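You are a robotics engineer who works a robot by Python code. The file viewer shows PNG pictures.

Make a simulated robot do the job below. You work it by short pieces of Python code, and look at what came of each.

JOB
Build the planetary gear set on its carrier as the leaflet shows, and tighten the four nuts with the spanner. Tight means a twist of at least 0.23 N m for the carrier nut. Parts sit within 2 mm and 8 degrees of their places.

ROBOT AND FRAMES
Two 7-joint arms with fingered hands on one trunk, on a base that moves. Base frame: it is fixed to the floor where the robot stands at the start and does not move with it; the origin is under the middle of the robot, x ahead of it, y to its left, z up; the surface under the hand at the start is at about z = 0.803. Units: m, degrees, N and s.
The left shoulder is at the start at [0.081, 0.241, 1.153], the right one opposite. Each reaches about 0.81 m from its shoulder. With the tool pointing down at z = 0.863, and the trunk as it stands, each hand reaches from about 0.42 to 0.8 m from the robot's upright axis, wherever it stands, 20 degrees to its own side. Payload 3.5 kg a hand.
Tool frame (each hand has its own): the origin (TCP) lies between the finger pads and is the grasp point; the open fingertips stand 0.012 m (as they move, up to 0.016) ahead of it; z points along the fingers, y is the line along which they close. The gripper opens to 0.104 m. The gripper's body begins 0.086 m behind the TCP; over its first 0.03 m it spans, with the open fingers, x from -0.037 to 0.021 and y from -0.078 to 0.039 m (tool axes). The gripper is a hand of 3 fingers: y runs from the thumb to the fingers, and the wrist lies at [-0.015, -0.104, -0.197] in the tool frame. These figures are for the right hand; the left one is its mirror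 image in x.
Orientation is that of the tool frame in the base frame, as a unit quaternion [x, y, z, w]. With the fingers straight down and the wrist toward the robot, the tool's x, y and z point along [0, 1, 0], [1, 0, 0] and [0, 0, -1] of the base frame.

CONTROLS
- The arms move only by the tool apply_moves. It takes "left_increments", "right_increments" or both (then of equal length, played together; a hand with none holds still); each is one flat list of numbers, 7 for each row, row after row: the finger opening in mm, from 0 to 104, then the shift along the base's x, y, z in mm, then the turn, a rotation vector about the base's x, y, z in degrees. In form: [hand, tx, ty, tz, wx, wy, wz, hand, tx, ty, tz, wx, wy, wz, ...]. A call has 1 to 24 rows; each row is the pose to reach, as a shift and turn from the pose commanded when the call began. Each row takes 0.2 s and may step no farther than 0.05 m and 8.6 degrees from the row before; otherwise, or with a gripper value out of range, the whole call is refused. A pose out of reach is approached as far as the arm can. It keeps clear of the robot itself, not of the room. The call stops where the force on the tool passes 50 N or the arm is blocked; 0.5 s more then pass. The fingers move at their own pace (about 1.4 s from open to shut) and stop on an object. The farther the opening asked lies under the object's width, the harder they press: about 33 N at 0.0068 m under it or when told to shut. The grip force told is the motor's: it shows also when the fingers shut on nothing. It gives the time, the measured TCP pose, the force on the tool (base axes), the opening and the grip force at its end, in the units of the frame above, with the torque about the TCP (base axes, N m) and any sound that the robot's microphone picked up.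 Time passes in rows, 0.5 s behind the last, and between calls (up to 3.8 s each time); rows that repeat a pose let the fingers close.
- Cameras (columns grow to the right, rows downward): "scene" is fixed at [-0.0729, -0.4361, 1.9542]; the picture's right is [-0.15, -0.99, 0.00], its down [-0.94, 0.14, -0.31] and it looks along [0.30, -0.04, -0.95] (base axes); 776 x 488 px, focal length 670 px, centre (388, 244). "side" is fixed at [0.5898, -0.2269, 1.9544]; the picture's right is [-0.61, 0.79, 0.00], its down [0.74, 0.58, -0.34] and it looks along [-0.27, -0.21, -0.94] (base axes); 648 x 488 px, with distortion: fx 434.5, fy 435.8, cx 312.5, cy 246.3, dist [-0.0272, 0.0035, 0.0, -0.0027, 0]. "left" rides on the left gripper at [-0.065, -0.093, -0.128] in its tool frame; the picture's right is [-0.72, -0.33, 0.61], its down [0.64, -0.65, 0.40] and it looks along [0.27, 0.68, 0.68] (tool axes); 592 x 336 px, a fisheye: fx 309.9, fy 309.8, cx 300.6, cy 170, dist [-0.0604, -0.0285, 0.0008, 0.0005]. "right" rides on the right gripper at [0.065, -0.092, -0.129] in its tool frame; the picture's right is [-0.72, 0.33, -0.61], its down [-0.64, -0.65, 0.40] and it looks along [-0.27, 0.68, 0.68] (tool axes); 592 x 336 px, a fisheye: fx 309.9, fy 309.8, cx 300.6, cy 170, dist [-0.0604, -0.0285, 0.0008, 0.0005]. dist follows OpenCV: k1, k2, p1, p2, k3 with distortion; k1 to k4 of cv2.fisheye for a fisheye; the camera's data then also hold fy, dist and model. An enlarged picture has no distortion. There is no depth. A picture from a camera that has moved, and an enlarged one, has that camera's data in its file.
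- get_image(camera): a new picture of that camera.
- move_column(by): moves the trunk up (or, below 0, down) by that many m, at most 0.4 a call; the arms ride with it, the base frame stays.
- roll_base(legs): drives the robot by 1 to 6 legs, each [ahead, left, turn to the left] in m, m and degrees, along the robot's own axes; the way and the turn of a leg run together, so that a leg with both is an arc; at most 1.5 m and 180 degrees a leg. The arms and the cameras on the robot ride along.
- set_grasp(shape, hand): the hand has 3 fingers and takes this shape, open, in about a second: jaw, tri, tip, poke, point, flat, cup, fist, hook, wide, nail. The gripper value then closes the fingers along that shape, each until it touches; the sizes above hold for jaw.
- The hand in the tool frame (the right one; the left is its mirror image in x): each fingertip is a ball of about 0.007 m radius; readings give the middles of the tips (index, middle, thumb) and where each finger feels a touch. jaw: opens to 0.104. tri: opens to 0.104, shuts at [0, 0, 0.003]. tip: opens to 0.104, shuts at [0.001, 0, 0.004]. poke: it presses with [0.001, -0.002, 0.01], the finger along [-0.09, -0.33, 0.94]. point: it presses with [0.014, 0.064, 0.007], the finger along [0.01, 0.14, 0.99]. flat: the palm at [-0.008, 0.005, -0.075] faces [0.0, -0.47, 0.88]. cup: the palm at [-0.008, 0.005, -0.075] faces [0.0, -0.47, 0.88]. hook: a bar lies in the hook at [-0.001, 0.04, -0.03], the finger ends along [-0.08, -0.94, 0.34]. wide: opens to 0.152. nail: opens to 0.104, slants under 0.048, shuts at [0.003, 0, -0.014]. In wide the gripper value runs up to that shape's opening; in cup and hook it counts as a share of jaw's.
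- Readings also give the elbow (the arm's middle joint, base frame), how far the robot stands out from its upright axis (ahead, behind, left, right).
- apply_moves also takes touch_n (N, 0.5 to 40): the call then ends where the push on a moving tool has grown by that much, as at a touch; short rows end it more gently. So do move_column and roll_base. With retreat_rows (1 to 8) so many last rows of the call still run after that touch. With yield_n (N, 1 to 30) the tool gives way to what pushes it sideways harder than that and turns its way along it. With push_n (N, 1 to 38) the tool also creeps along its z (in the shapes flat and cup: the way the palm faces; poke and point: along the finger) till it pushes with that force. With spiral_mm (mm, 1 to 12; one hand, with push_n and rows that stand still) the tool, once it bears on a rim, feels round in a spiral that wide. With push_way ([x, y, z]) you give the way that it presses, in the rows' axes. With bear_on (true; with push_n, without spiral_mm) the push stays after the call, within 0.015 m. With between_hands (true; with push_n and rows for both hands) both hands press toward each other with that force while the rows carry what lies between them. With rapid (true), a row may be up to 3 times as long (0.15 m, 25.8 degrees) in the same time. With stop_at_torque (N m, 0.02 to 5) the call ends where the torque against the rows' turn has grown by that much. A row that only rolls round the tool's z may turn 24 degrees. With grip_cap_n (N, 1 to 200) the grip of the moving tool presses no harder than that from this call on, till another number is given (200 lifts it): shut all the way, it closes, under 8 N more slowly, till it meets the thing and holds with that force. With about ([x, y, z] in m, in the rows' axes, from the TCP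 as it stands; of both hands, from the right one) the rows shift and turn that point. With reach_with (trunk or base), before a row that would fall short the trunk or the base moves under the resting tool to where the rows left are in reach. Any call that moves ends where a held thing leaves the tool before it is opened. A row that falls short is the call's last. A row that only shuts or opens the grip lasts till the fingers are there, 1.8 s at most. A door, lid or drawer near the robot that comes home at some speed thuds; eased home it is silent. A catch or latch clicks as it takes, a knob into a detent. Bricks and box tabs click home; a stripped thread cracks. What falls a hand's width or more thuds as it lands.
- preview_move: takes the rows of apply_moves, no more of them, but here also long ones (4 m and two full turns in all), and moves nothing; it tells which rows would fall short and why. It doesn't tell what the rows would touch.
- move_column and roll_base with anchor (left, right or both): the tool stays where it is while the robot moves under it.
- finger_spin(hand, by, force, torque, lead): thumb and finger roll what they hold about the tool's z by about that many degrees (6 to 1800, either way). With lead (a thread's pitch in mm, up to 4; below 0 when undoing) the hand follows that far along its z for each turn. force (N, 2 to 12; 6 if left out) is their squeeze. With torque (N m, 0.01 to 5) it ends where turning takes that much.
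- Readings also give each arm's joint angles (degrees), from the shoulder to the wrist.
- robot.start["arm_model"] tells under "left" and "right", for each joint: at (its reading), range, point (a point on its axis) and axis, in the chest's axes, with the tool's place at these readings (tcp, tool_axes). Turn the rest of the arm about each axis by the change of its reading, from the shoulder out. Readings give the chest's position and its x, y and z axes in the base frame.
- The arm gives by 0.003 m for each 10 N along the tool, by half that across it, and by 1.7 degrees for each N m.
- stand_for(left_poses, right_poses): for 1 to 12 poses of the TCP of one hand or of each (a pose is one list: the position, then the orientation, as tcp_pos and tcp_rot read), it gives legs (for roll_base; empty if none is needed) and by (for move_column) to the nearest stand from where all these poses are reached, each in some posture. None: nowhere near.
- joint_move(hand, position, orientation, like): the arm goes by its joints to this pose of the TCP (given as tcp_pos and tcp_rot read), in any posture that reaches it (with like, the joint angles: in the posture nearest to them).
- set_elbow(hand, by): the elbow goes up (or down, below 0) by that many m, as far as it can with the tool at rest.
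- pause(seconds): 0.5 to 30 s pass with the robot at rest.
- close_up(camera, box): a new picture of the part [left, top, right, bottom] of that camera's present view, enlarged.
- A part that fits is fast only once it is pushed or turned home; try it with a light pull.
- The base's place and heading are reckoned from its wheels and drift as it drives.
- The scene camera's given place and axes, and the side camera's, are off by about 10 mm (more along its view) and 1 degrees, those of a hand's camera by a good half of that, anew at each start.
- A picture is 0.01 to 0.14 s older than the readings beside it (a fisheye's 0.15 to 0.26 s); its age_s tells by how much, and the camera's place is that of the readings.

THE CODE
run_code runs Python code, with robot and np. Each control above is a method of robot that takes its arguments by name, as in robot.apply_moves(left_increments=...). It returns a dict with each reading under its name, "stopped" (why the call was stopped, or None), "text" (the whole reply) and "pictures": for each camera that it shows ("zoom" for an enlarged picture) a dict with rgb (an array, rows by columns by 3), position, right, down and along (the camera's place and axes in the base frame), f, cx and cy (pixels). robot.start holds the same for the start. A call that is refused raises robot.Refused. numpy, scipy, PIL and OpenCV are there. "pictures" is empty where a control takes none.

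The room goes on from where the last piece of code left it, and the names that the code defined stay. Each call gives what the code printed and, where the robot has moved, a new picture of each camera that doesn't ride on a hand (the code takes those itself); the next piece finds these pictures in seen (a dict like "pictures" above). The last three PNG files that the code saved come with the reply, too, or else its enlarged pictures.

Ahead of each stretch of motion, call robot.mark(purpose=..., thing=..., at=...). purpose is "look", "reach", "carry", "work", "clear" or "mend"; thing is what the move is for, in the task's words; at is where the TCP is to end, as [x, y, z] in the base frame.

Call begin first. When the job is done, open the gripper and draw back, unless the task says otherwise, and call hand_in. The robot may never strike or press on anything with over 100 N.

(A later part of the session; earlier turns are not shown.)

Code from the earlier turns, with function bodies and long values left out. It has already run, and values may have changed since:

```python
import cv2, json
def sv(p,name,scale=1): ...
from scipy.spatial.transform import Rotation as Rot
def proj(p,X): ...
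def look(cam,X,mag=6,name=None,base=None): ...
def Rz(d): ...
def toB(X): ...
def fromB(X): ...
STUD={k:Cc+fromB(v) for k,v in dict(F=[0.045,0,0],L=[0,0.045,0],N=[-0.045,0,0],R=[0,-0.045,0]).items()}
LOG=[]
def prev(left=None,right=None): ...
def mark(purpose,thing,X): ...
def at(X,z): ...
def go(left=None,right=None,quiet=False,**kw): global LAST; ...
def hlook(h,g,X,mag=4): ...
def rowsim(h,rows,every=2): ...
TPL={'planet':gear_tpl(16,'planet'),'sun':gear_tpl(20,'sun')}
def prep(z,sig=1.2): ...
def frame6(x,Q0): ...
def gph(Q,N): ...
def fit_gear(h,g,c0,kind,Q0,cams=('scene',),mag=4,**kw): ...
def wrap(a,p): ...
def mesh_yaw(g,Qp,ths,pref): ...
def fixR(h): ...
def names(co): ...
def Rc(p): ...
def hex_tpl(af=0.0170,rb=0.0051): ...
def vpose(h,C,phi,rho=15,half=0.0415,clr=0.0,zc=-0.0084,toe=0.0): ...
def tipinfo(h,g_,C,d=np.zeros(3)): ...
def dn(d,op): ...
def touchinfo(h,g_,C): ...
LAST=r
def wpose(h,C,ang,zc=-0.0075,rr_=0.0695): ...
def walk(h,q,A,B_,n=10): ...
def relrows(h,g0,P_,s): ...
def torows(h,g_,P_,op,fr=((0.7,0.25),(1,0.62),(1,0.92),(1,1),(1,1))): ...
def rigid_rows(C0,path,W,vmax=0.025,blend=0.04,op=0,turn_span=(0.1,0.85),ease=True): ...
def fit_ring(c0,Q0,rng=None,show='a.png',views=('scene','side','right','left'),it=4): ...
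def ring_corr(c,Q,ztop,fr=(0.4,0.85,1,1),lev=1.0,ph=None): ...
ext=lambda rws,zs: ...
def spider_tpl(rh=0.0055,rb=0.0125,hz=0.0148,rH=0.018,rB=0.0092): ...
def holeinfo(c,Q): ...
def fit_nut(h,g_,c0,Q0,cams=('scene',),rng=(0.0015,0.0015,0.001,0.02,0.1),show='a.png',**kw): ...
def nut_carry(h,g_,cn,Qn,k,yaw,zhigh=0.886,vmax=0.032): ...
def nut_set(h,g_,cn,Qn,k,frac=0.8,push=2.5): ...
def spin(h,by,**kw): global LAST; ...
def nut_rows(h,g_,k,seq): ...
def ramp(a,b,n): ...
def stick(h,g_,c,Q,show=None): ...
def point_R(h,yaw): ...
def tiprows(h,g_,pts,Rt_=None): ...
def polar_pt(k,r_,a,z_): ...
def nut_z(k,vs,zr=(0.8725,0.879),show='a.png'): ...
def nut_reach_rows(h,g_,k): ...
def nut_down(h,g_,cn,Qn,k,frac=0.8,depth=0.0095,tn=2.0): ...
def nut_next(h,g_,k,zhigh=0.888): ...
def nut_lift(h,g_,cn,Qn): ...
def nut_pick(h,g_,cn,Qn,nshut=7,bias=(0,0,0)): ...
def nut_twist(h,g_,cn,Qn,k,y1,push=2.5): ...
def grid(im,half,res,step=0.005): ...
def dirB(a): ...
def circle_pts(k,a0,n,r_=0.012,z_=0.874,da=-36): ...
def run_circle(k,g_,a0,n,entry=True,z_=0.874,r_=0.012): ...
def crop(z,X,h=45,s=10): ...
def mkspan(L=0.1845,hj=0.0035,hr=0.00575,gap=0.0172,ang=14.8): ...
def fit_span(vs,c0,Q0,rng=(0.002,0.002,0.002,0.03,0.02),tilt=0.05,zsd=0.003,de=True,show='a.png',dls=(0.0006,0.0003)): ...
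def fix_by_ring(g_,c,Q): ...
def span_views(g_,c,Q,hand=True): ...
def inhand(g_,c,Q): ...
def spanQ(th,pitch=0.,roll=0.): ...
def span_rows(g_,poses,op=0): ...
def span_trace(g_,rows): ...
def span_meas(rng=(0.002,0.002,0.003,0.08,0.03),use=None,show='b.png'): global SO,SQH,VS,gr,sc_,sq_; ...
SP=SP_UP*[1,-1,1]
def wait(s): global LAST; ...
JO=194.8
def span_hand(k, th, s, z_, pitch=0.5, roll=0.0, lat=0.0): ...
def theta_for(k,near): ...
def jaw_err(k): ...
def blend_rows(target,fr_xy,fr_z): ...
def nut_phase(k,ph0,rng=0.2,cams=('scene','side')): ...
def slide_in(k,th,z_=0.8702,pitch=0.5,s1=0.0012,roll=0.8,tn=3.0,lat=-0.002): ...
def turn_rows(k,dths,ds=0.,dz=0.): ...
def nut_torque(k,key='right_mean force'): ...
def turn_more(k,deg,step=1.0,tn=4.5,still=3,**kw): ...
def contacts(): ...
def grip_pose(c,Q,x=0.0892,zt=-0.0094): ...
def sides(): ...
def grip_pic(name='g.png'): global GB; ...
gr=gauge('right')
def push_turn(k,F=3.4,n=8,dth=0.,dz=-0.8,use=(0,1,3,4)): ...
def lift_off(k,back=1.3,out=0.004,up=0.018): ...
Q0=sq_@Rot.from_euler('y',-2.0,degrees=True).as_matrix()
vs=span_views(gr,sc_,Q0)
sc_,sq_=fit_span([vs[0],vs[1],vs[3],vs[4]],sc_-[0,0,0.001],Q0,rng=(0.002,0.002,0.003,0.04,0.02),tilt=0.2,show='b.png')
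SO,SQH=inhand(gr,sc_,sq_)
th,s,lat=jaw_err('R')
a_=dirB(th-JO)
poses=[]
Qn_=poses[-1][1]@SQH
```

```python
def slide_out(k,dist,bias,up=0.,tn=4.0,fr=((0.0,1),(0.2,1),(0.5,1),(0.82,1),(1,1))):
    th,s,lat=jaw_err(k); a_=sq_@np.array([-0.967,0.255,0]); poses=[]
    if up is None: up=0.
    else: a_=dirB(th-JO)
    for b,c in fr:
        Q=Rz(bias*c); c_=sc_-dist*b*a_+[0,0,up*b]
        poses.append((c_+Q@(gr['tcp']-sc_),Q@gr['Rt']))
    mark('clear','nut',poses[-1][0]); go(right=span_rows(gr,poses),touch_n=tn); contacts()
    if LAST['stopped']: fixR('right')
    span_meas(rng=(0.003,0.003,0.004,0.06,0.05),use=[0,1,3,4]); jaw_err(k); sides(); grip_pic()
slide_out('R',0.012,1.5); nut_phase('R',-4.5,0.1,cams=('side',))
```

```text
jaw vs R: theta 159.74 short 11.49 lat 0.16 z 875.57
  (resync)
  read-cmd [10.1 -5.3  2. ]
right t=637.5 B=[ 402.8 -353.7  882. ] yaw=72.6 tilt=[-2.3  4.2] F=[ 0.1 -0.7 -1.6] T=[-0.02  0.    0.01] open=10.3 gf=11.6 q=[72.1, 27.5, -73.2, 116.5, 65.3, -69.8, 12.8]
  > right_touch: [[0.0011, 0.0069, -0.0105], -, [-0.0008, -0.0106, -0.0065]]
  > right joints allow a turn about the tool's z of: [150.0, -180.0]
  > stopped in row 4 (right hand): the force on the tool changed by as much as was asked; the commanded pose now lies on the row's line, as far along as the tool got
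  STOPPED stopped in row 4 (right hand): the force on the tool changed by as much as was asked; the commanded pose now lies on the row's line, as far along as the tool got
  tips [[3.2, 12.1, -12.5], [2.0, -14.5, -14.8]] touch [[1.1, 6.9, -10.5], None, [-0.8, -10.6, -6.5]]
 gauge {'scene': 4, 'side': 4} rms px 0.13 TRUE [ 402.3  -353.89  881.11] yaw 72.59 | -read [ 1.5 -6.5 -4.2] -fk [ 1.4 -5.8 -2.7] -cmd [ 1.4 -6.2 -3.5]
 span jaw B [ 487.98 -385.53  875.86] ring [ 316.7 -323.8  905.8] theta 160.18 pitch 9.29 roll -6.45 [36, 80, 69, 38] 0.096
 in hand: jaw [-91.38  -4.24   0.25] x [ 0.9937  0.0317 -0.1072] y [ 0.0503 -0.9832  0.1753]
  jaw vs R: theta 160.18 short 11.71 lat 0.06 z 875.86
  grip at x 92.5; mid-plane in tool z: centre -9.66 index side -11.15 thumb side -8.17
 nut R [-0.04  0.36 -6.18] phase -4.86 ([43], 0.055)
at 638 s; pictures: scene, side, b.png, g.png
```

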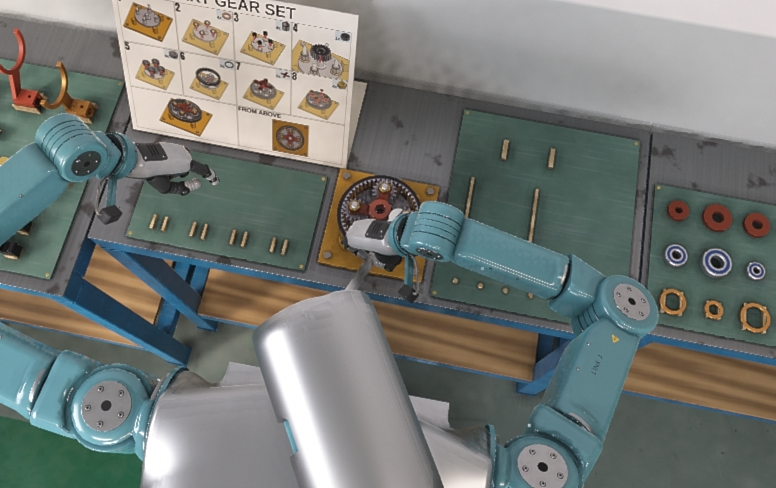

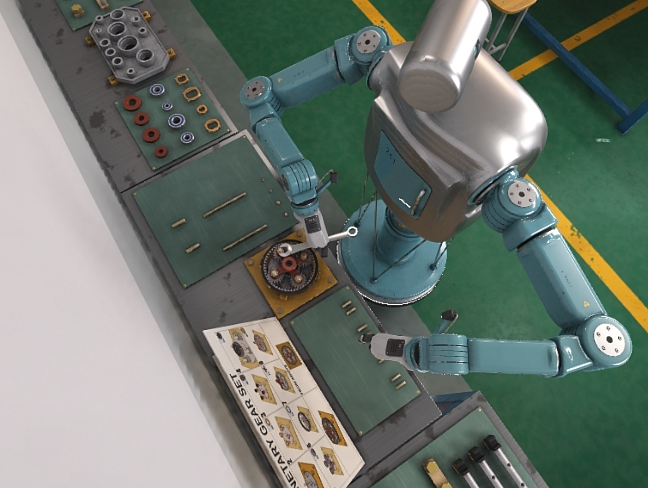

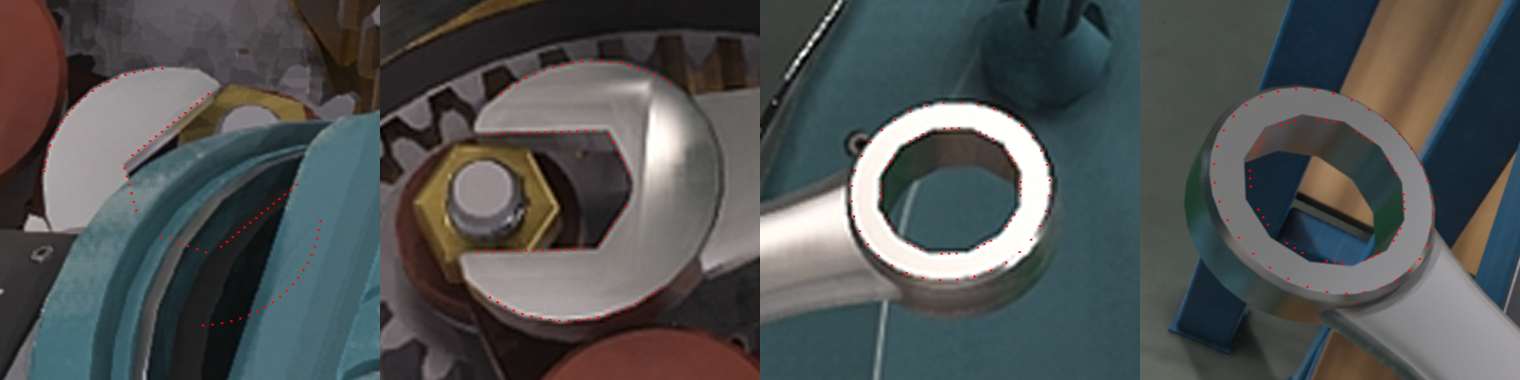

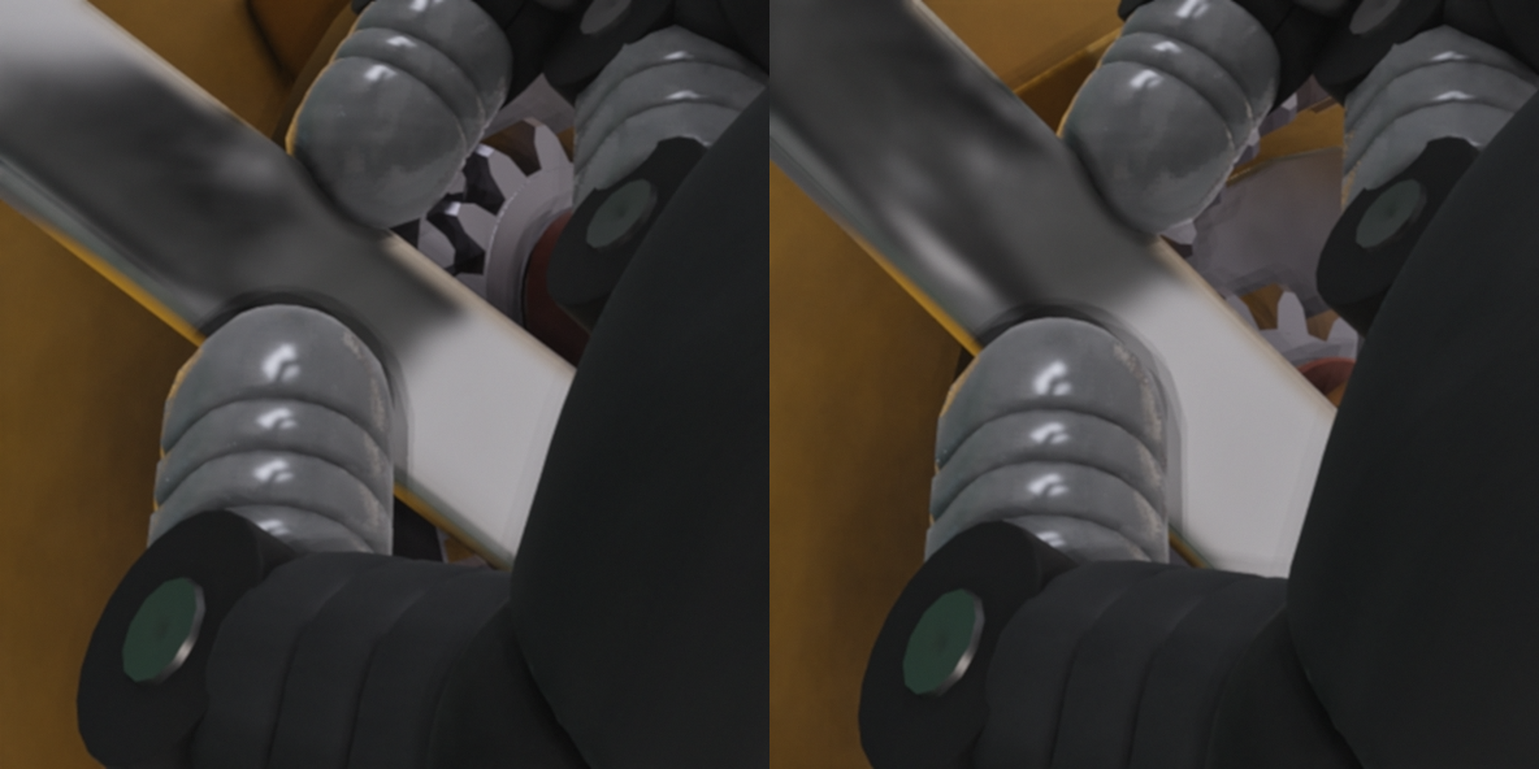

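```python
X=at(STUD['R'],0.873)
z1=look('scene',X,6); z2=look('side',X,6)
sv(np.hstack([z1['rgb'][:488,:],z2['rgb'][:488,:]]) if z1['rgb'].shape[0]>=488 and z2['rgb'].shape[0]>=488 else z1['rgb'],'a.png')
pr=robot.get_image(camera='right')['pictures']['right']; sv(pr['rgb'],'b.png',2)
pl=robot.get_image(camera='left')['pictures']['left']; sv(pl['rgb'],'c.png',2)
print(z1['rgb'].shape,z2['rgb'].shape)
```

```text
(488, 776, 3) (488, 648, 3)
at 638 s; pictures: a.png, b.png, c.png
```

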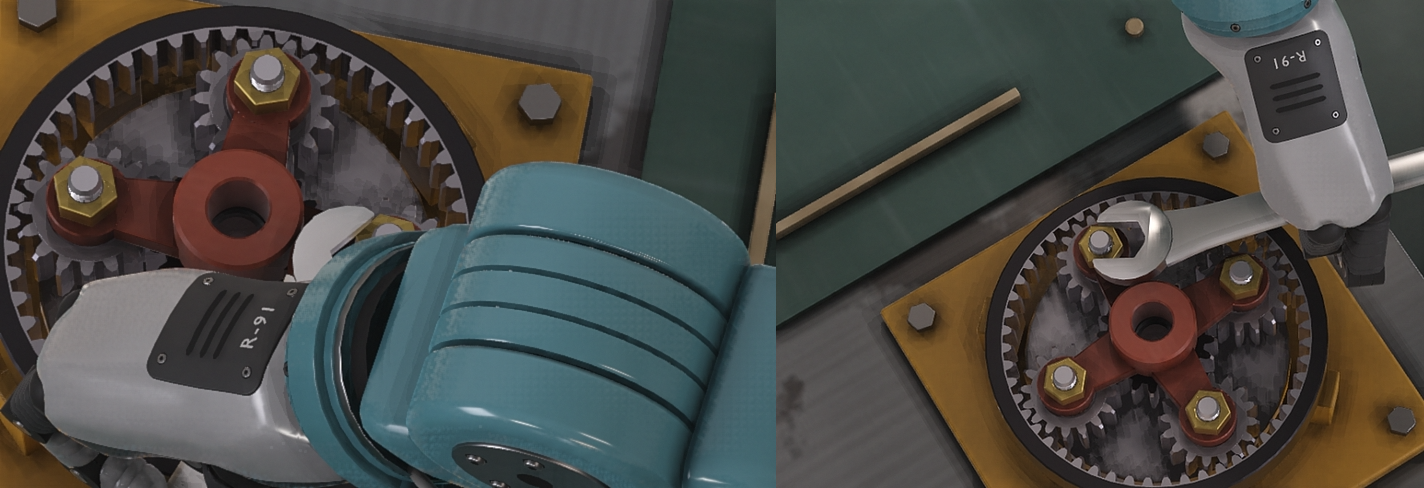

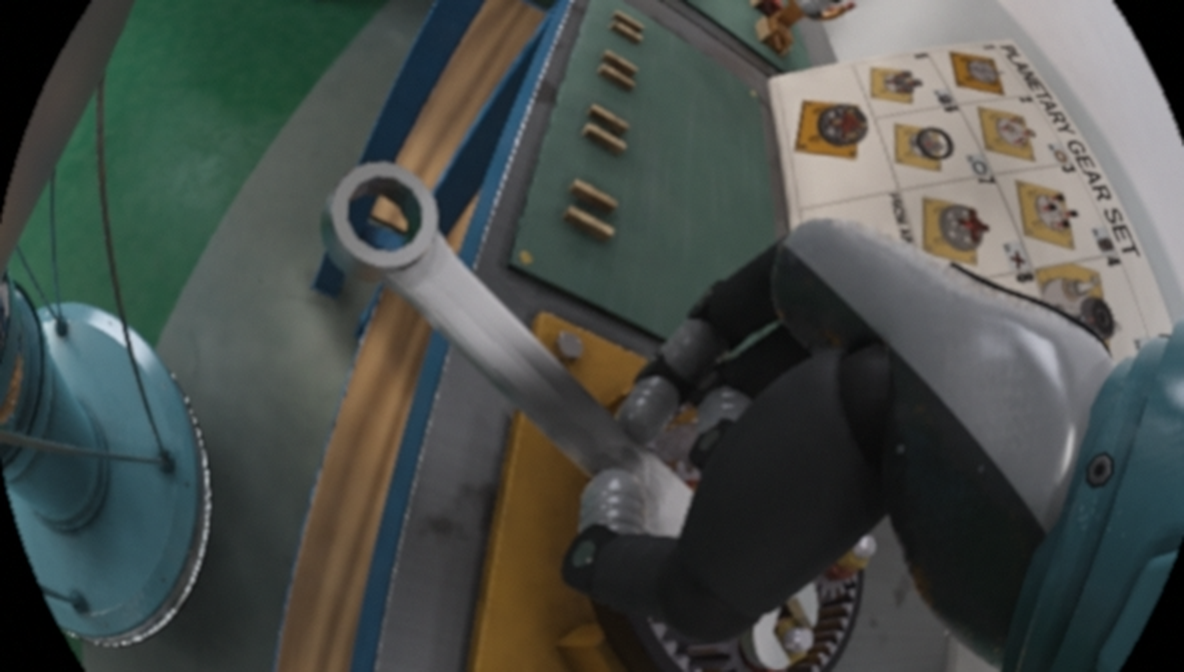

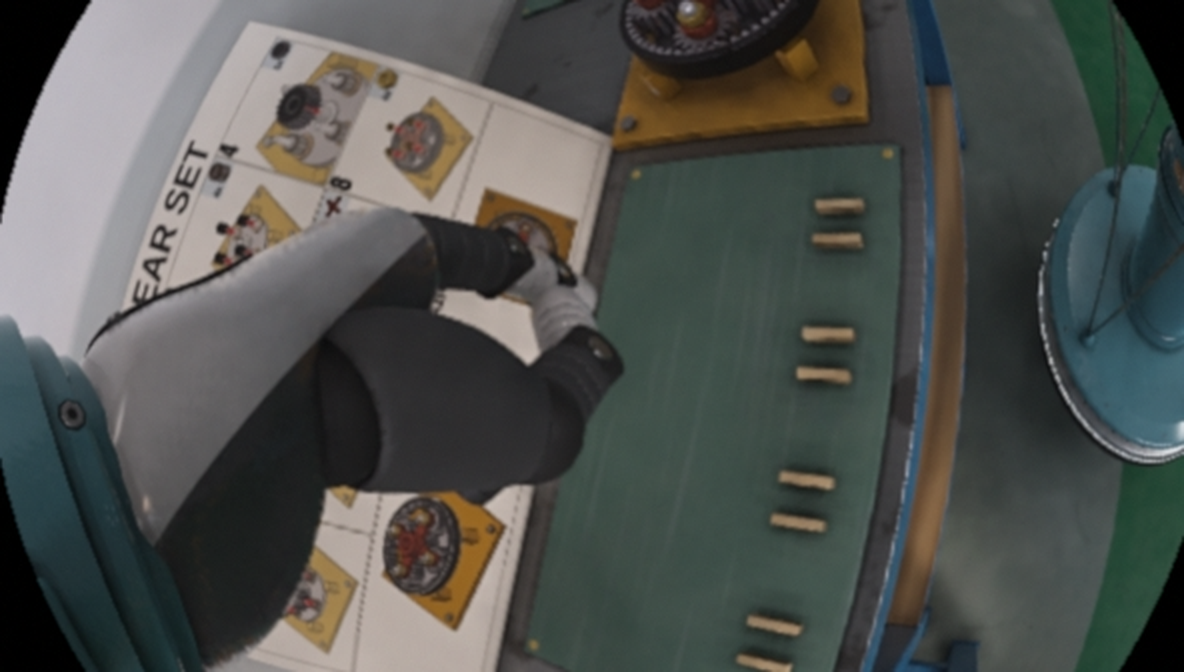

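```python
X=(at(STUD['R'],0.876)+sc_)/2
def crop(z,X,half,scale):
    uv=proj(z,X)[0]; im=z['rgb']; H,W=im.shape[:2]
    M=np.array([[scale,0,half*scale-uv[0]*scale],[0,scale,half*scale-uv[1]*scale]],float)
    return cv2.warpAffine(im,M,(int(2*half*scale),int(2*half*scale)),flags=cv2.INTER_CUBIC)
import cv2
Xm=sc_*0.7+0.3*at(STUD['R'],0.876)*0+0.3*at(fromB(np.array([0.4976,-0.3470,0.])),0.876)
z1=look('scene',Xm,6); z2=look('side',Xm,6)
sv(np.hstack([crop(z1,Xm,150,2.6),crop(z2,Xm,100,3.9)]),'a.png')
print(toB(sc_),toB(STUD['R']))
print(SP.shape, SP.min(0), SP.max(0))
```

```text
[ 0.488  -0.3855  0.8759] [ 0.4976 -0.3922  0.8793]
(152, 3) [-0.0132 -0.0194  0.0035] [0.1977 0.0184 0.0057]
at 638 s; pictures: a.png
```

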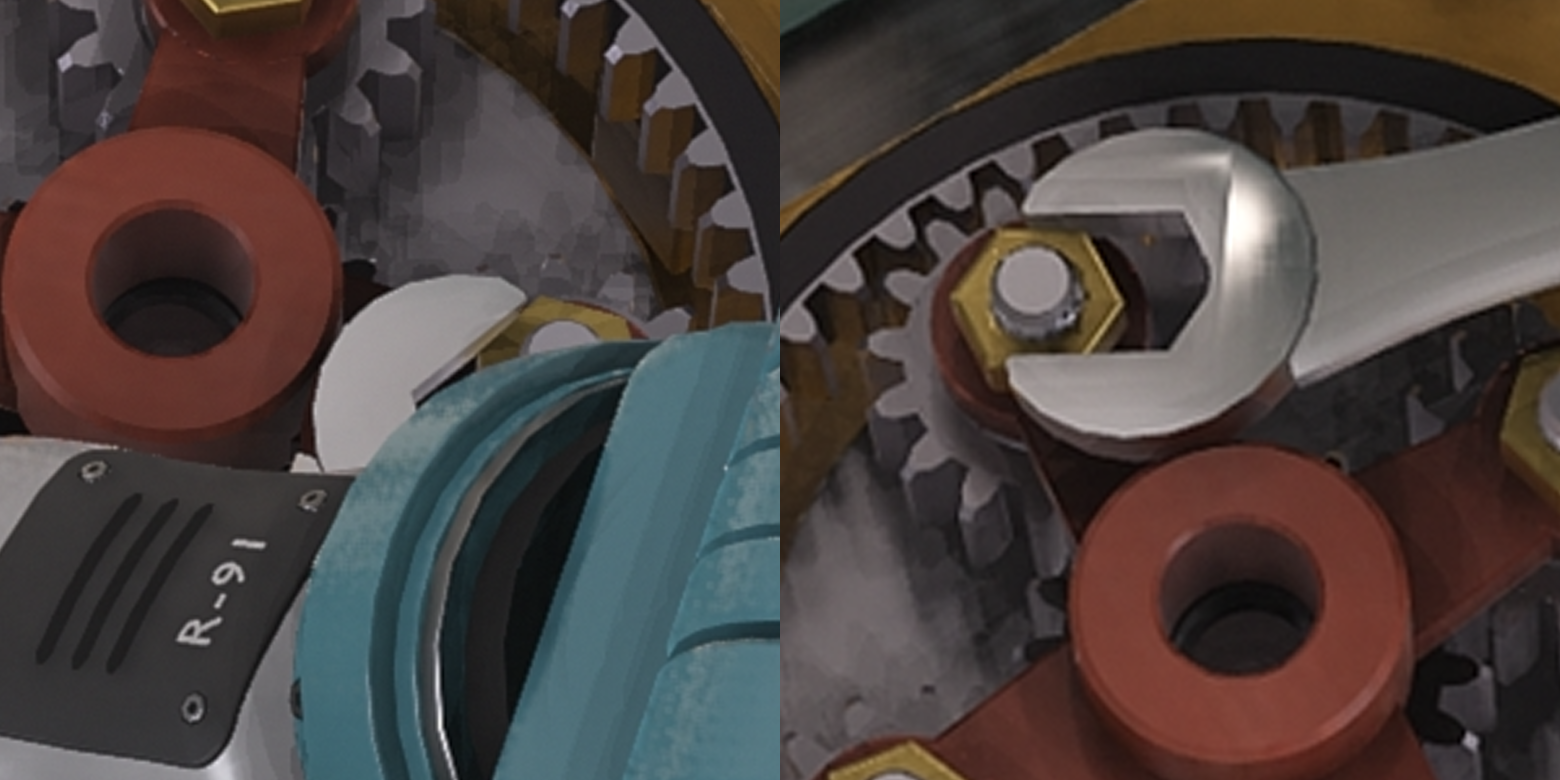

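```python
CFw=fromB(np.array([0.4976,-0.3470,0.]))
Xs=SP@sq_.T+sc_
d=np.linalg.norm((Xs-CFw)[:,:2],axis=1); i=np.argsort(d)[:6]
print(np.round(d[i]*1e3,2)); print(np.round(SP[i]*1e3,1)); print(np.round(Xs[i,2]*1e3,1))
print(np.round(SP[np.linalg.norm(SP[:,:2],axis=1)<0.03][:,:2]*1e3,1).tolist())
for r in LOG[-12:]:
    F=toB(np.array(r['right_wrist_force'])); 
    print(r['clock'],np.round(toB(np.array(r['right_tcp_pos']))*1e3,1),'F',np.round(F,1),'mean',r.get('right_mean force'),'T',np.round(toB(np.array(r['right_ft_torque'])),2),r['right_opening'],str(r['stopped'])[:40])
# overlay hub circle
ims=[]
a=np.linspace(0,2*np.pi,90)
for z,half,sc in((z1,150,2.6),(z2,100,3.9)):
    im=crop(z,Xm,half,sc).copy(); uv0=proj(z,Xm)[0]
    for X_,col in((at(CFw,0.880)+0.018*np.c_[np.cos(a),np.sin(a),0*a],(0,255,0)),(Xs,(0,0,255))):
        for uv in proj(z,X_):
            p=(uv-uv0)*sc+half*sc; cv2.circle(im,(int(p[0]),int(p[1])),1,col,-1)
    ims.append(im)
sv(np.hstack(ims),'a.png')
```

```text
[20.74 20.8  20.87 21.02 21.16 21.41]
[[  3.6 -19.3   3.5]
 [  2.3 -19.4   3.5]
 [  5.  -19.2   3.5]
 [  1.  -19.4   3.5]
 [  6.2 -18.9   3.5]
 [ -0.3 -19.3   3.5]]
[882.1 881.8 882.2 881.6 882.4 881.4]
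[[5.2, 7.5], [4.1, 7.8], [3.0, 8.1], [2.0, 8.4], [0.9, 8.7], [-0.2, 8.9], [-1.3, 9.2], [-2.4, 9.5], [-3.4, 9.8], [-4.5, 10.1], [-5.6, 10.4], [-6.7, 10.7], [-7.7, 10.9], [-8.8, 11.2], [7.1, 6.3], [7.5, 5.1], [7.8, 3.9], [8.1, 2.7], [8.4, 1.5], [8.8, 0.2], [0.8, -9.1], [-0.3, -8.8], [-1.4, -8.5], [-2.4, -8.3], [-3.5, -8.0], [-4.6, -7.7], [-5.7, -7.4], [-6.7, -7.1], [-7.8, -6.8], [-8.9, -6.5], [-10.0, -6.3], [-11.1, -6.0], [-12.1, -5.7], [-13.2, -5.4], [3.1, -9.0], [4.0, -8.1], [4.9, -7.2], [5.7, -6.3], [6.6, -5.4], [7.5, -4.5], [-6.1, 16.6], [-4.9, 17.1], [-3.7, 17.5], [-2.4, 17.9], [-1.1, 18.1], [0.2, 18.3], [1.5, 18.4], [2.9, 18.4], [4.2, 18.3], [5.5, 18.1], [6.8, 17.8], [8.0, 17.4], [9.3, 16.9], [10.5, 16.4], [11.6, 15.7], [12.7, 15.0], [13.8, 14.2], [14.8, 13.4], [15.7, 12.4], [16.6, 11.4], [10.0, -17.6], [8.8, -18.1], [7.5, -18.6], [6.2, -18.9], [5.0, -19.2], [3.6, -19.3], [2.3, -19.4], [1.0, -19.4], [-0.3, -19.3], [-1.6, -19.1], [-2.9, -18.8], [-4.2, -18.4], [-5.4, -17.9], [-6.6, -17.4], [-7.7, -16.7], [-8.9, -16.0], [-9.9, -15.2], [-10.9, -14.4], [-11.8, -13.4], [-12.7, -12.5]]
620.3 [ 407.3 -392.6  867.6] F [ 0.3  0.7 -1.2] mean None T [-0.    0.03  0.05] 0.0117 stopped in row 3 (right hand): the force
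622.2 [ 407.  -389.8  868. ] F [-0.1 -2.3 -1.2] mean [-0.2, -1.63, -1.21] T [-0.02 -0.02  0.04] 0.0115 None
624.9 [ 409.8 -361.8  866.9] F [0.4 0.  0.7] mean None T [-0.   -0.02  0.  ] 0.0012 stopped in row 11 (right hand): the held
626.0 [ 408.3 -360.5  851.2] F [0.4 1.2 0.7] mean None T [-0.03  0.01  0.02] 0.0235 None
628.1 [ 408.  -363.   848.9] F [-0.5 -0.2  1.7] mean [0.3, 0.1, 1.16] T [-0.05  0.05  0.01] 0.0118 None
629.3 [ 406.6 -361.   867.5] F [ 0.1  0.1 -2. ] mean None T [-0.04  0.03  0.01] 0.0109 None
630.2 [ 407.3 -358.4  865.9] F [-2.9 -0.9 -1.6] mean None T [0.   0.02 0.01] 0.0104 None
632.1 [ 407.8 -355.   865. ] F [-2.3 -3.1 -1.8] mean [-3.02, -1.42, -1.66] T [-0.05  0.01 -0.01] 0.0106 None
633.6 [ 411.1 -352.3  865.2] F [-0.  -0.5 -0.9] mean [-0.07, -1.1, -1.27] T [-0.05  0.08 -0.01] 0.0106 None
634.9 [ 405.1 -351.3  884.1] F [ 1.5 -0.6 -2. ] mean None T [ 0.01  0.08 -0.05] 0.0102 None
636.3 [ 401.3 -346.   883.2] F [-0.  -0.5 -1.5] mean None T [-0.06  0.02  0.02] 0.0101 stopped in row 4 (right hand): the force
637.5 [ 400.8 -347.4  885.3] F [ 0.1 -0.7 -1.6] mean None T [-0.02  0.    0.01] 0.0103 stopped in row 4 (right hand): the force
at 638 s; pictures: a.png
```

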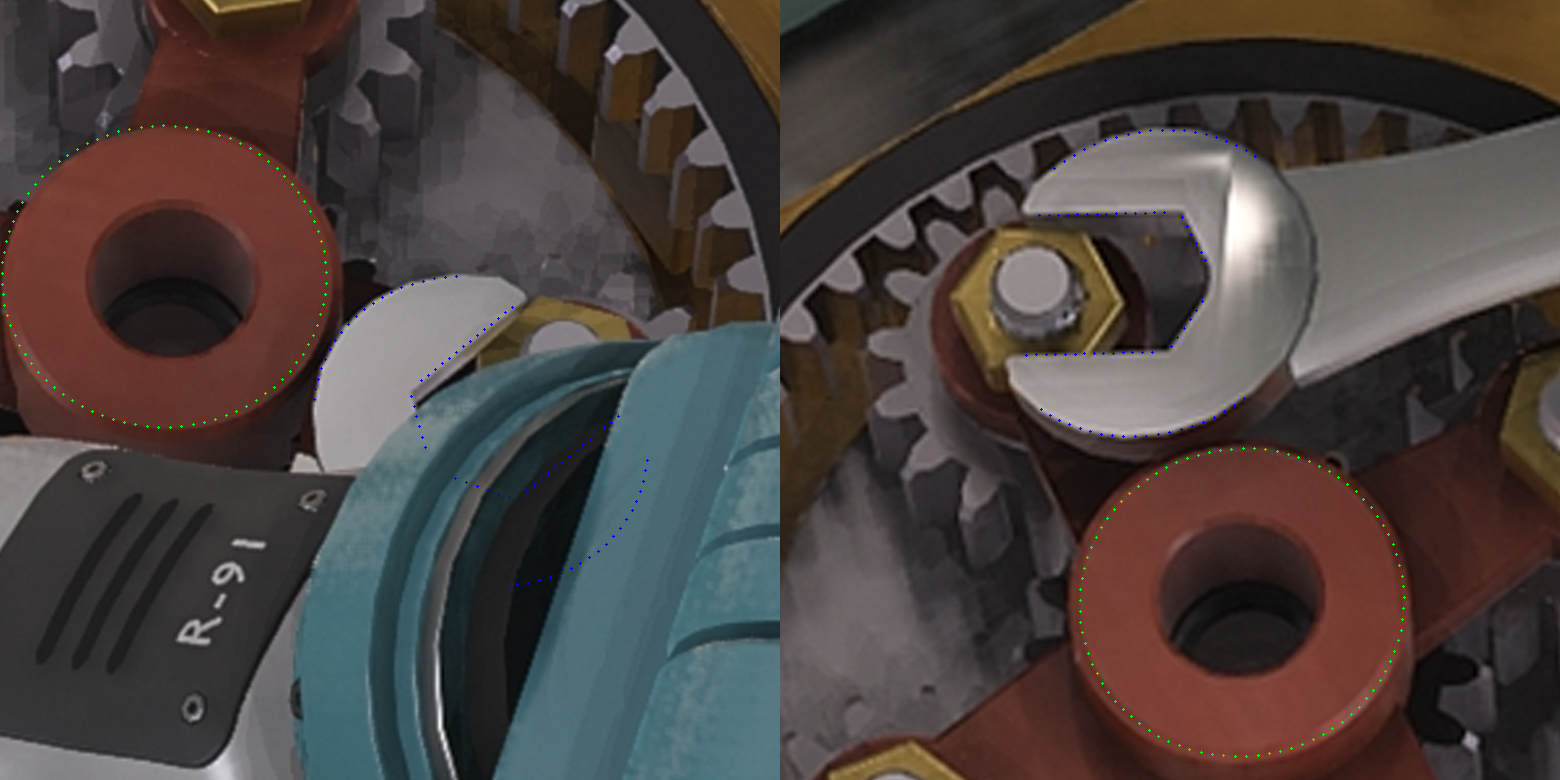

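```python
th,s,lat=jaw_err('R'); a_=sq_@np.array([-0.967,0.255,0]); nrm=dirB(th-JO+90); ah=dirB(th-JO)
print('cock',np.degrees((sq_@np.array([-0.255,-0.967,0]))[2]), 'nrm check',np.round(toB(sq_@np.array([-0.255,-0.967,0])),2),np.round(toB(nrm),2))
P=at(STUD['R'],0.872)+0.0087*nrm; C=at(STUD['R'],0.872)-0.002*ah
poses=[]
for ds,dl,ro,up in [(-0.8,0.8,-1.0,0),(-0.8,1.6,-3.0,0.2),(-0.3,2.0,-3.9,0.6),(1.0,3.2,-3.9,1.2),(2.5,5.0,-3.9,2.0),(4.5,7.0,-3.9,2.8),(8,9,-3.9,3.6),(13,10,-3.9,4.5)]:
    Q1=Rot.from_rotvec(np.radians(ro)*a_).as_matrix(); Q2=Rz(dl)
    X=P+Q1@(gr['tcp']-P)-ds/1e3*a_; X=C+Q2@(X-C)+[0,0,up/1e3]
    poses.append((X,Q2@Q1@gr['Rt']))
rows=span_rows(gr,poses); span_trace(gr,rows); print(np.round(rows,1))
mark('mend','spanner',poses[-1][0]); go(right=rows,touch_n=3.5); contacts()
if LAST['stopped']: fixR('right')
span_meas(rng=(0.004,0.004,0.004,0.07,0.06),use=[0,1,3,4]); jaw_err('R'); sides(); grip_pic()
```

```text
jaw vs R: theta 160.18 short 11.71 lat 0.06 z 875.86
cock 3.869726290658643 nrm check [0.58 0.81 0.07] [0.57 0.82 0.  ]
  tcp [ 402. -356.  881.] jaw [ 489. -386.  876.] ring [ 317. -327.  907.]
  tcp [ 402. -358.  883.] jaw [ 489. -386.  876.] ring [ 316. -330.  909.]
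  tcp [ 401. -358.  884.] jaw [ 488. -386.  877.] ring [ 315. -331.  910.]
  tcp [ 399. -359.  885.] jaw [ 487. -385.  878.] ring [ 313. -334.  911.]
  tcp [ 397. -362.  886.] jaw [ 485. -385.  879.] ring [ 310. -339.  912.]
  tcp [ 394. -364.  887.] jaw [ 483. -385.  880.] ring [ 306. -345.  913.]
  tcp [ 390. -366.  888.] jaw [ 480. -384.  881.] ring [ 302. -350.  915.]
  tcp [ 386. -366.  890.] jaw [ 475. -382.  883.] ring [ 297. -351.  916.]
[[  0.   -0.5  -1.9   0.4  -0.6   0.8   1. ]
 [  0.   -1.6  -3.3   1.7  -1.7   2.4   2.2]
 [  0.   -2.4  -3.6   2.7  -2.3   3.1   2.7]
 [  0.   -4.5  -4.3   3.5  -2.3   3.1   3.9]
 [  0.   -7.4  -5.7   4.6  -2.4   3.    5.7]
 [  0.  -10.9  -7.2   5.7  -2.4   3.    7.7]
 [  0.  -15.4  -7.8   7.2  -2.5   2.9   9.7]
 [  0.  -19.9  -6.    9.   -2.5   2.9  10.7]]
  (resync)
  read-cmd [15.2  7.8 -6.4]
right t=639.1 B=[ 401.3 -358.6  883.9] yaw=75.9 tilt=[-6.1  5.5] F=[ 1.  -0.6 -1.3] T=[-0.02  0.07 -0.04] open=10.1 gf=12.1 q=[74.3, 25.8, -73.6, 113.9, 70.1, -73.1, 9.1]
  > right_touch: [[0.0023, 0.0073, -0.0109], -, [-0.001, -0.0101, -0.0066]]
  > right joints allow a turn about the tool's z of: [170.0, -170.0]
  > stopped in row 5 (right hand): the force on the tool changed by as much as was asked; the commanded pose now lies on the row's line, as far along as the tool got
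  STOPPED stopped in row 5 (right hand): the force on the tool changed by as much as was asked; the commanded pose now lies on the row's line, as far along as the tool got
  tips [[3.6, 11.4, -13.6], [2.2, -14.9, -13.8]] touch [[2.3, 7.3, -10.9], None, [-1.0, -10.1, -6.6]]
 gauge {'scene': 4, 'side': 4} rms px 0.21 TRUE [ 400.98 -358.89  883.45] yaw 75.97 | -read [ 1.7 -6.6 -3.7] -fk [ 2.3 -6.4 -2.8] -cmd [ 2.  -6.5 -3.3]
 span jaw B [ 487.72 -385.87  876.49] ring [ 314.5 -331.8  909.6] theta 162.67 pitch 10.29 roll -6.30 [25, 80, 69, 48] 0.087
 in hand: jaw [-91.01  -4.22   1.28] x [ 0.9926  0.0333 -0.117 ] y [ 0.0608 -0.9688  0.2401]
  jaw vs R: theta 162.67 short 11.73 lat 0.14 z 876.49
  grip at x 92.2; mid-plane in tool z: centre -9.51 index side -11.55 thumb side -7.47
at 639 s; pictures: scene, side, b.png, g.png
```

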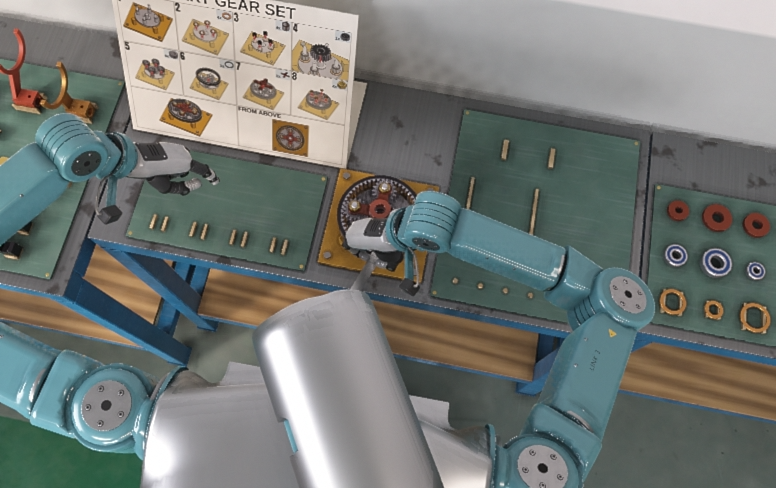

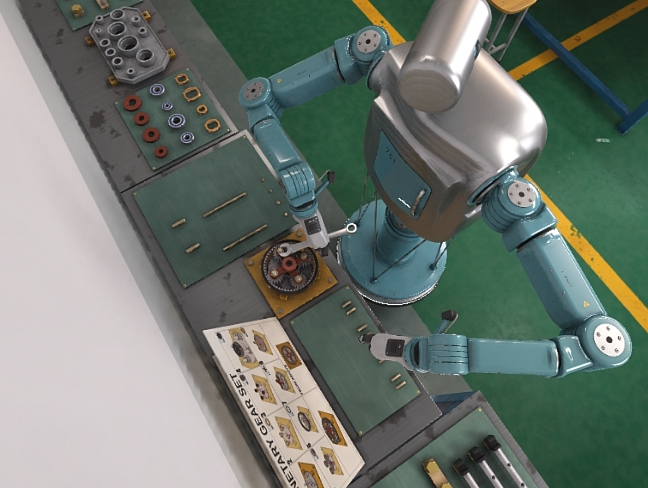

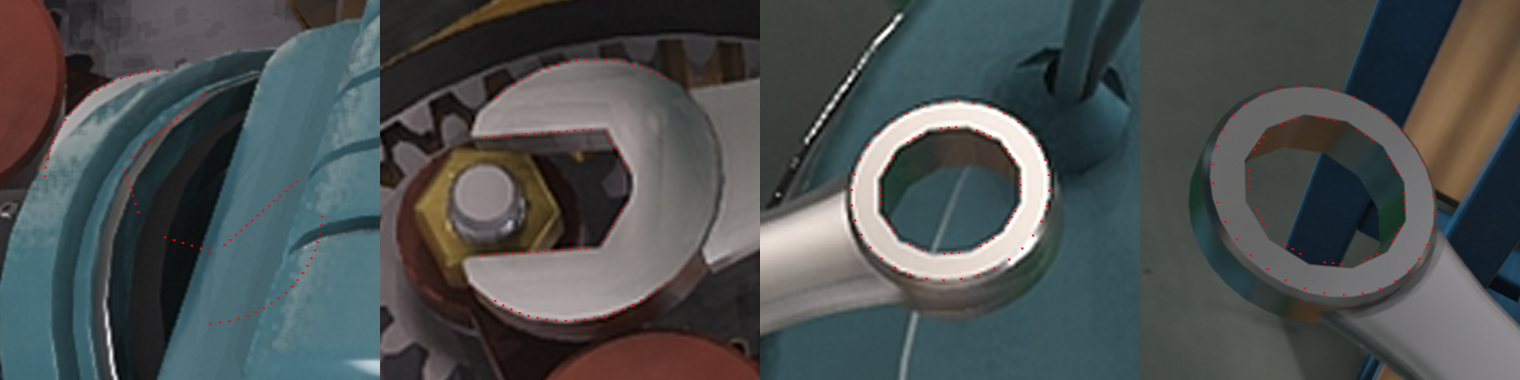

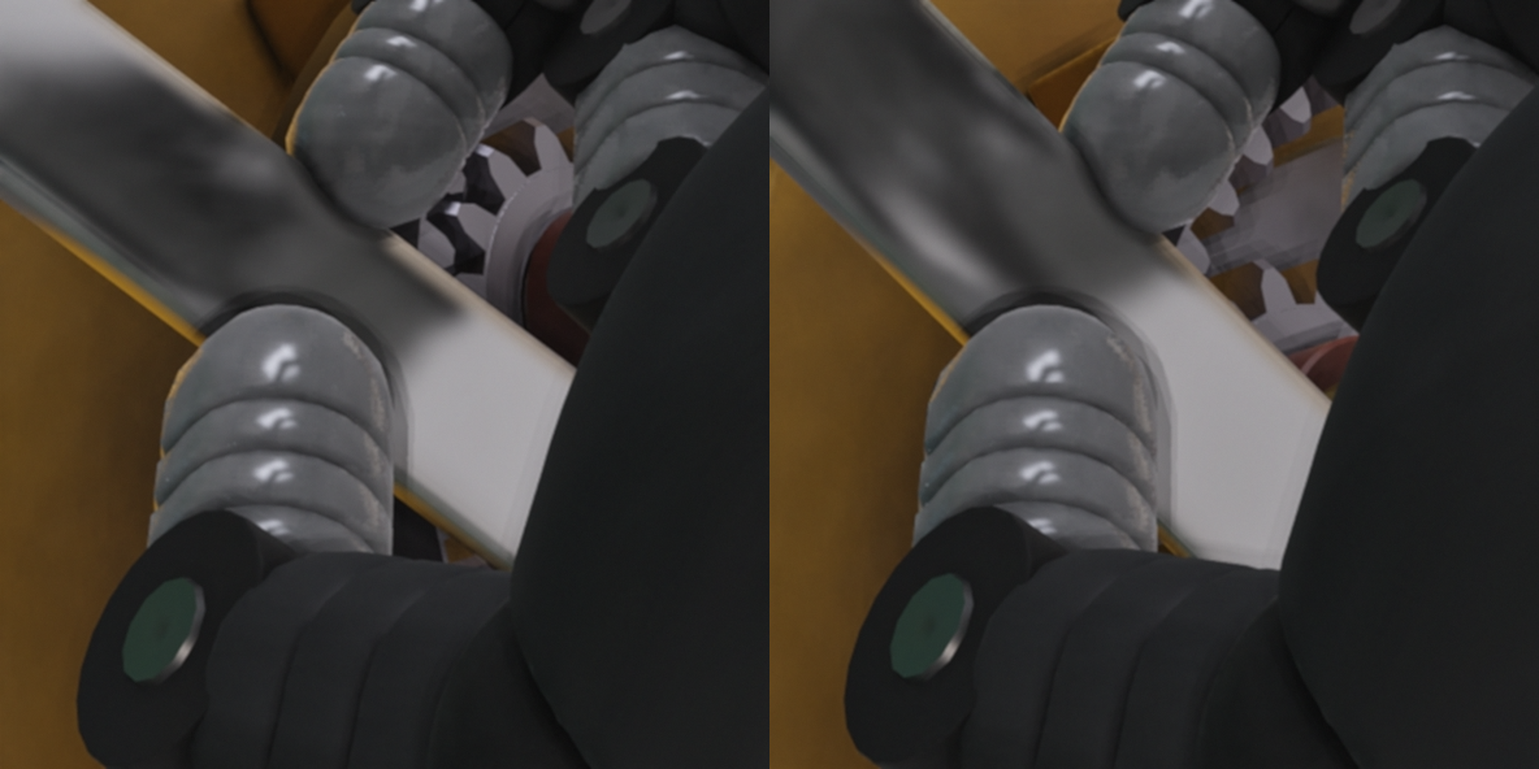

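```python
for i in range(2): nut_phase('R',-4.0,0.12,cams=('side',))
z2=look('side',at(STUD['R'],0.875),6); 
z2b=crop(z2,at(STUD['R'],0.875)-0.004*ah,55,8)
zh=hlook('right',gr,at(STUD['R'],0.875),6)
print(zh['rgb'].shape)
sv(z2b,'a.png'); sv(zh,'c.png',1.8)
print(np.round(TPL['nut'][0][:54:3]*1e3,2).tolist())
print(LAST['text'])
```

```text
nut R [-0.14  0.34 -6.18] phase -3.07 ([40], 0.072)
 nut R [-0.04  0.37 -6.19] phase -4.31 ([42], 0.045)
(592, 592, 3)
[[8.5, -4.0, 0.0], [8.5, -1.0, 0.0], [8.5, 2.0, 0.0], [7.71, 5.36, 0.0], [5.12, 6.86, 0.0], [2.52, 8.36, 0.0], [-0.79, 9.36, 0.0], [-3.38, 7.86, 0.0], [-5.98, 6.36, 0.0], [-8.5, 4.0, 0.0], [-8.5, 1.0, 0.0], [-8.5, -2.0, 0.0], [-7.71, -5.36, 0.0], [-5.12, -6.86, 0.0], [-2.52, -8.36, 0.0], [0.79, -9.36, 0.0], [3.38, -7.86, 0.0], [5.98, -6.36, 0.0]]
clock: 639.1
left_tcp_pos: [0.3959, -0.164, 0.9634]
left_tcp_rot: [0.973, 0.217, -0.012, -0.07]
left_wrist_force: [0.3, 0.6, 0.5]
left_ft_torque: [0.0, -0.01, -0.01]
left_opening: 0.0001
left_finger_force: 0.0
left_shape: point
left_fingertips: [[-0.0137, 0.0629, -0.0005], [0.0096, -0.0072, -0.058], [-0.019, 0.0309, -0.0269]]
left_joint angles: [99.8, 83.4, -86.2, 118.7, 97.1, -65.0, -11.7]
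left_elbow: [0.1895, 0.1188, 1.1568]
right_tcp_pos: [0.2565, -0.4666, 0.8872]
right_tcp_rot: [0.293, 0.954, -0.051, -0.051]
right_wrist_force: [0.7, -0.9, -1.3]
right_ft_torque: [0.0, 0.07, -0.04]
right_opening: 0.0101
right_finger_force: 12.1
right_shape: nail
right_fingertips: [[0.0036, 0.0114, -0.0136], [-0.0076, -0.0036, -0.0582], [0.0022, -0.0149, -0.0138]]
right_touch: [[0.0023, 0.0073, -0.0109], -, [-0.001, -0.0101, -0.0066]]
right_joint angles: [74.3, 25.8, -73.6, 113.9, 70.1, -73.1, 9.1]
right_elbow: [0.0926, -0.7795, 1.0417]
right joints allow a turn about the tool's z of: [170.0, -170.0]
trunk travel left (down, up): [-0.253, 0.502]
robot x, y, heading: [-0.124, -0.3383, -18.8]
stands out: [0.482, 0.24, 0.601, 0.411]
chest position: [-0.0617, -0.363, 1.1578]
chest axes: [[0.9331, -0.3175, -0.1688], [0.3221, 0.9467, 0.0001], [0.1598, -0.0544, 0.9856]]
stopped in row 5 (right hand): the force on the tool changed by as much as was asked; the commanded pose now lies on the row's line, as far along as the tool got
at 639 s; pictures: a.png, c.png
```

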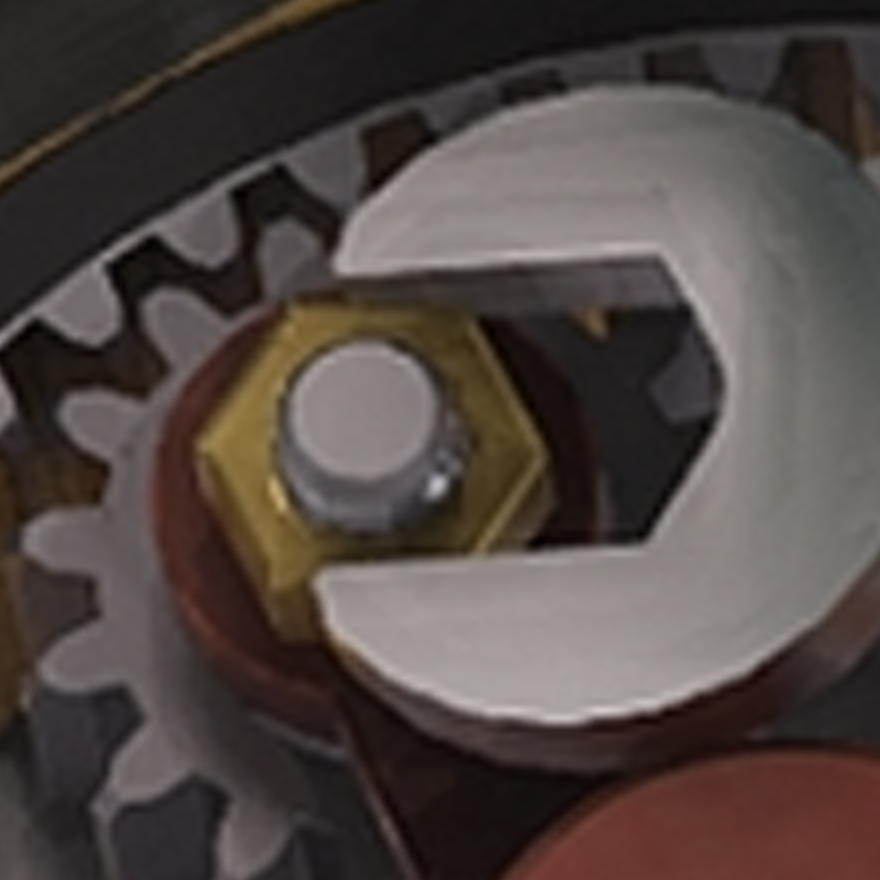

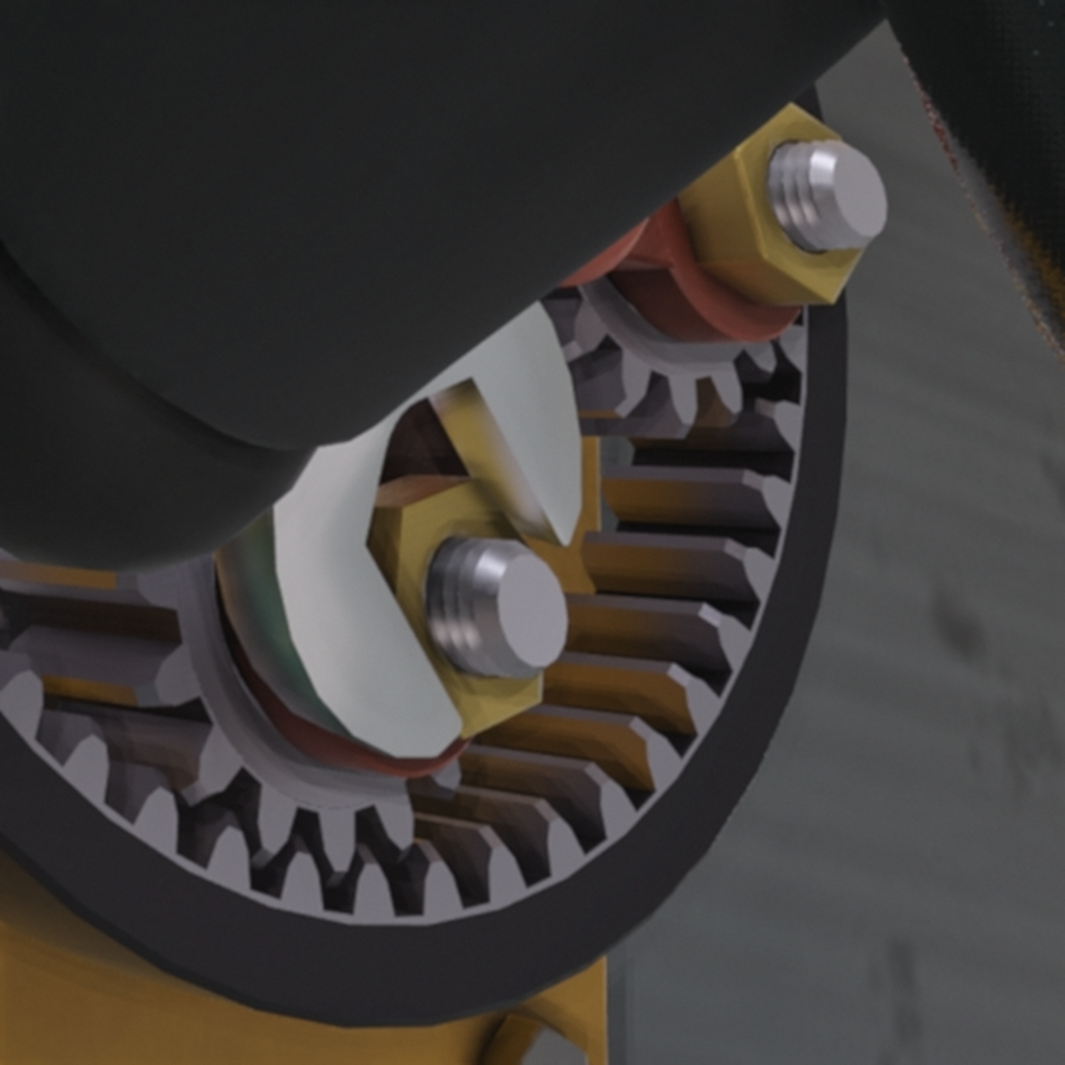

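```python
th,s,lat=jaw_err('R'); a_=sq_@np.array([-0.967,0.255,0]); nrm=dirB(160.0-JO+90); ah=dirB(160.0-JO)
P=at(STUD['R'],0.8722)-0.0005*ah
poses=[]
for pi,dl,ro,ds,up in [(2,-0.9,0.5,0,0),(5.5,-1.9,1.2,0,0),(9.5,-2.5,2.0,0,0),(12.5,-2.7,2.5,0.6,0.2),(13,-2.7,2.5,3,0.8),(13,-2.5,2.5,6.5,1.8),(13,-2.0,2.5,11,3.5),(13,-1.5,2.5,15,6),(13,-1.5,2.5,17,7)]:
    Q=Rot.from_rotvec(np.radians(pi)*nrm).as_matrix()@Rz(dl)@Rot.from_rotvec(np.radians(ro)*a_).as_matrix()
    X=P+Q@(gr['tcp']-P)-ds/1e3*(Q@a_)+[0,0,up/1e3]
    poses.append((X,Q@gr['Rt']))
rows=span_rows(gr,poses); span_trace(gr,rows); rowsim('right',rows); prev(right=rows)
```

```text
jaw vs R: theta 162.67 short 11.73 lat 0.14 z 876.49
  tcp [ 402. -358.  887.] jaw [ 488. -386.  877.] ring [ 317. -330.  916.]
  tcp [ 403. -356.  892.] jaw [ 488. -386.  878.] ring [ 320. -328.  926.]
  tcp [ 405. -356.  899.] jaw [ 489. -386.  878.] ring [ 324. -328.  938.]
  tcp [ 406. -356.  904.] jaw [ 489. -386.  879.] ring [ 327. -329.  948.]
  tcp [ 404. -355.  907.] jaw [ 487. -385.  881.] ring [ 325. -329.  951.]
  tcp [ 402. -354.  909.] jaw [ 484. -383.  883.] ring [ 323. -327.  953.]
  tcp [ 398. -352.  913.] jaw [ 481. -381.  887.] ring [ 319. -327.  957.]
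  tcp [ 395. -351.  917.] jaw [ 477. -379.  891.] ring [ 315. -326.  961.]
  tcp [ 393. -350.  919.] jaw [ 476. -378.  893.] ring [ 313. -325.  963.]
   [ 74  26 -73 113  71 -72   9] [ 0.35 -0.71  1.04] 0.0
   [ 72  28 -69 111  78 -69   7] [ 0.34 -0.72  1.03] 0.0
   [ 72  29 -67 110  81 -69   6] [ 0.34 -0.72  1.03] 0.0
   [ 72  28 -67 111  82 -69   7] [ 0.34 -0.72  1.03] 0.0
   [ 72  28 -67 112  82 -70   8] [ 0.34 -0.72  1.04] 0.0
9 rows: every row is in reach
right fingertips at the last pose, as now bent (base frame): [[0.259, -0.446, 0.937], [0.269, -0.471, 0.977], [0.243, -0.468, 0.938]]
at 639 s; pictures: scene, side
```

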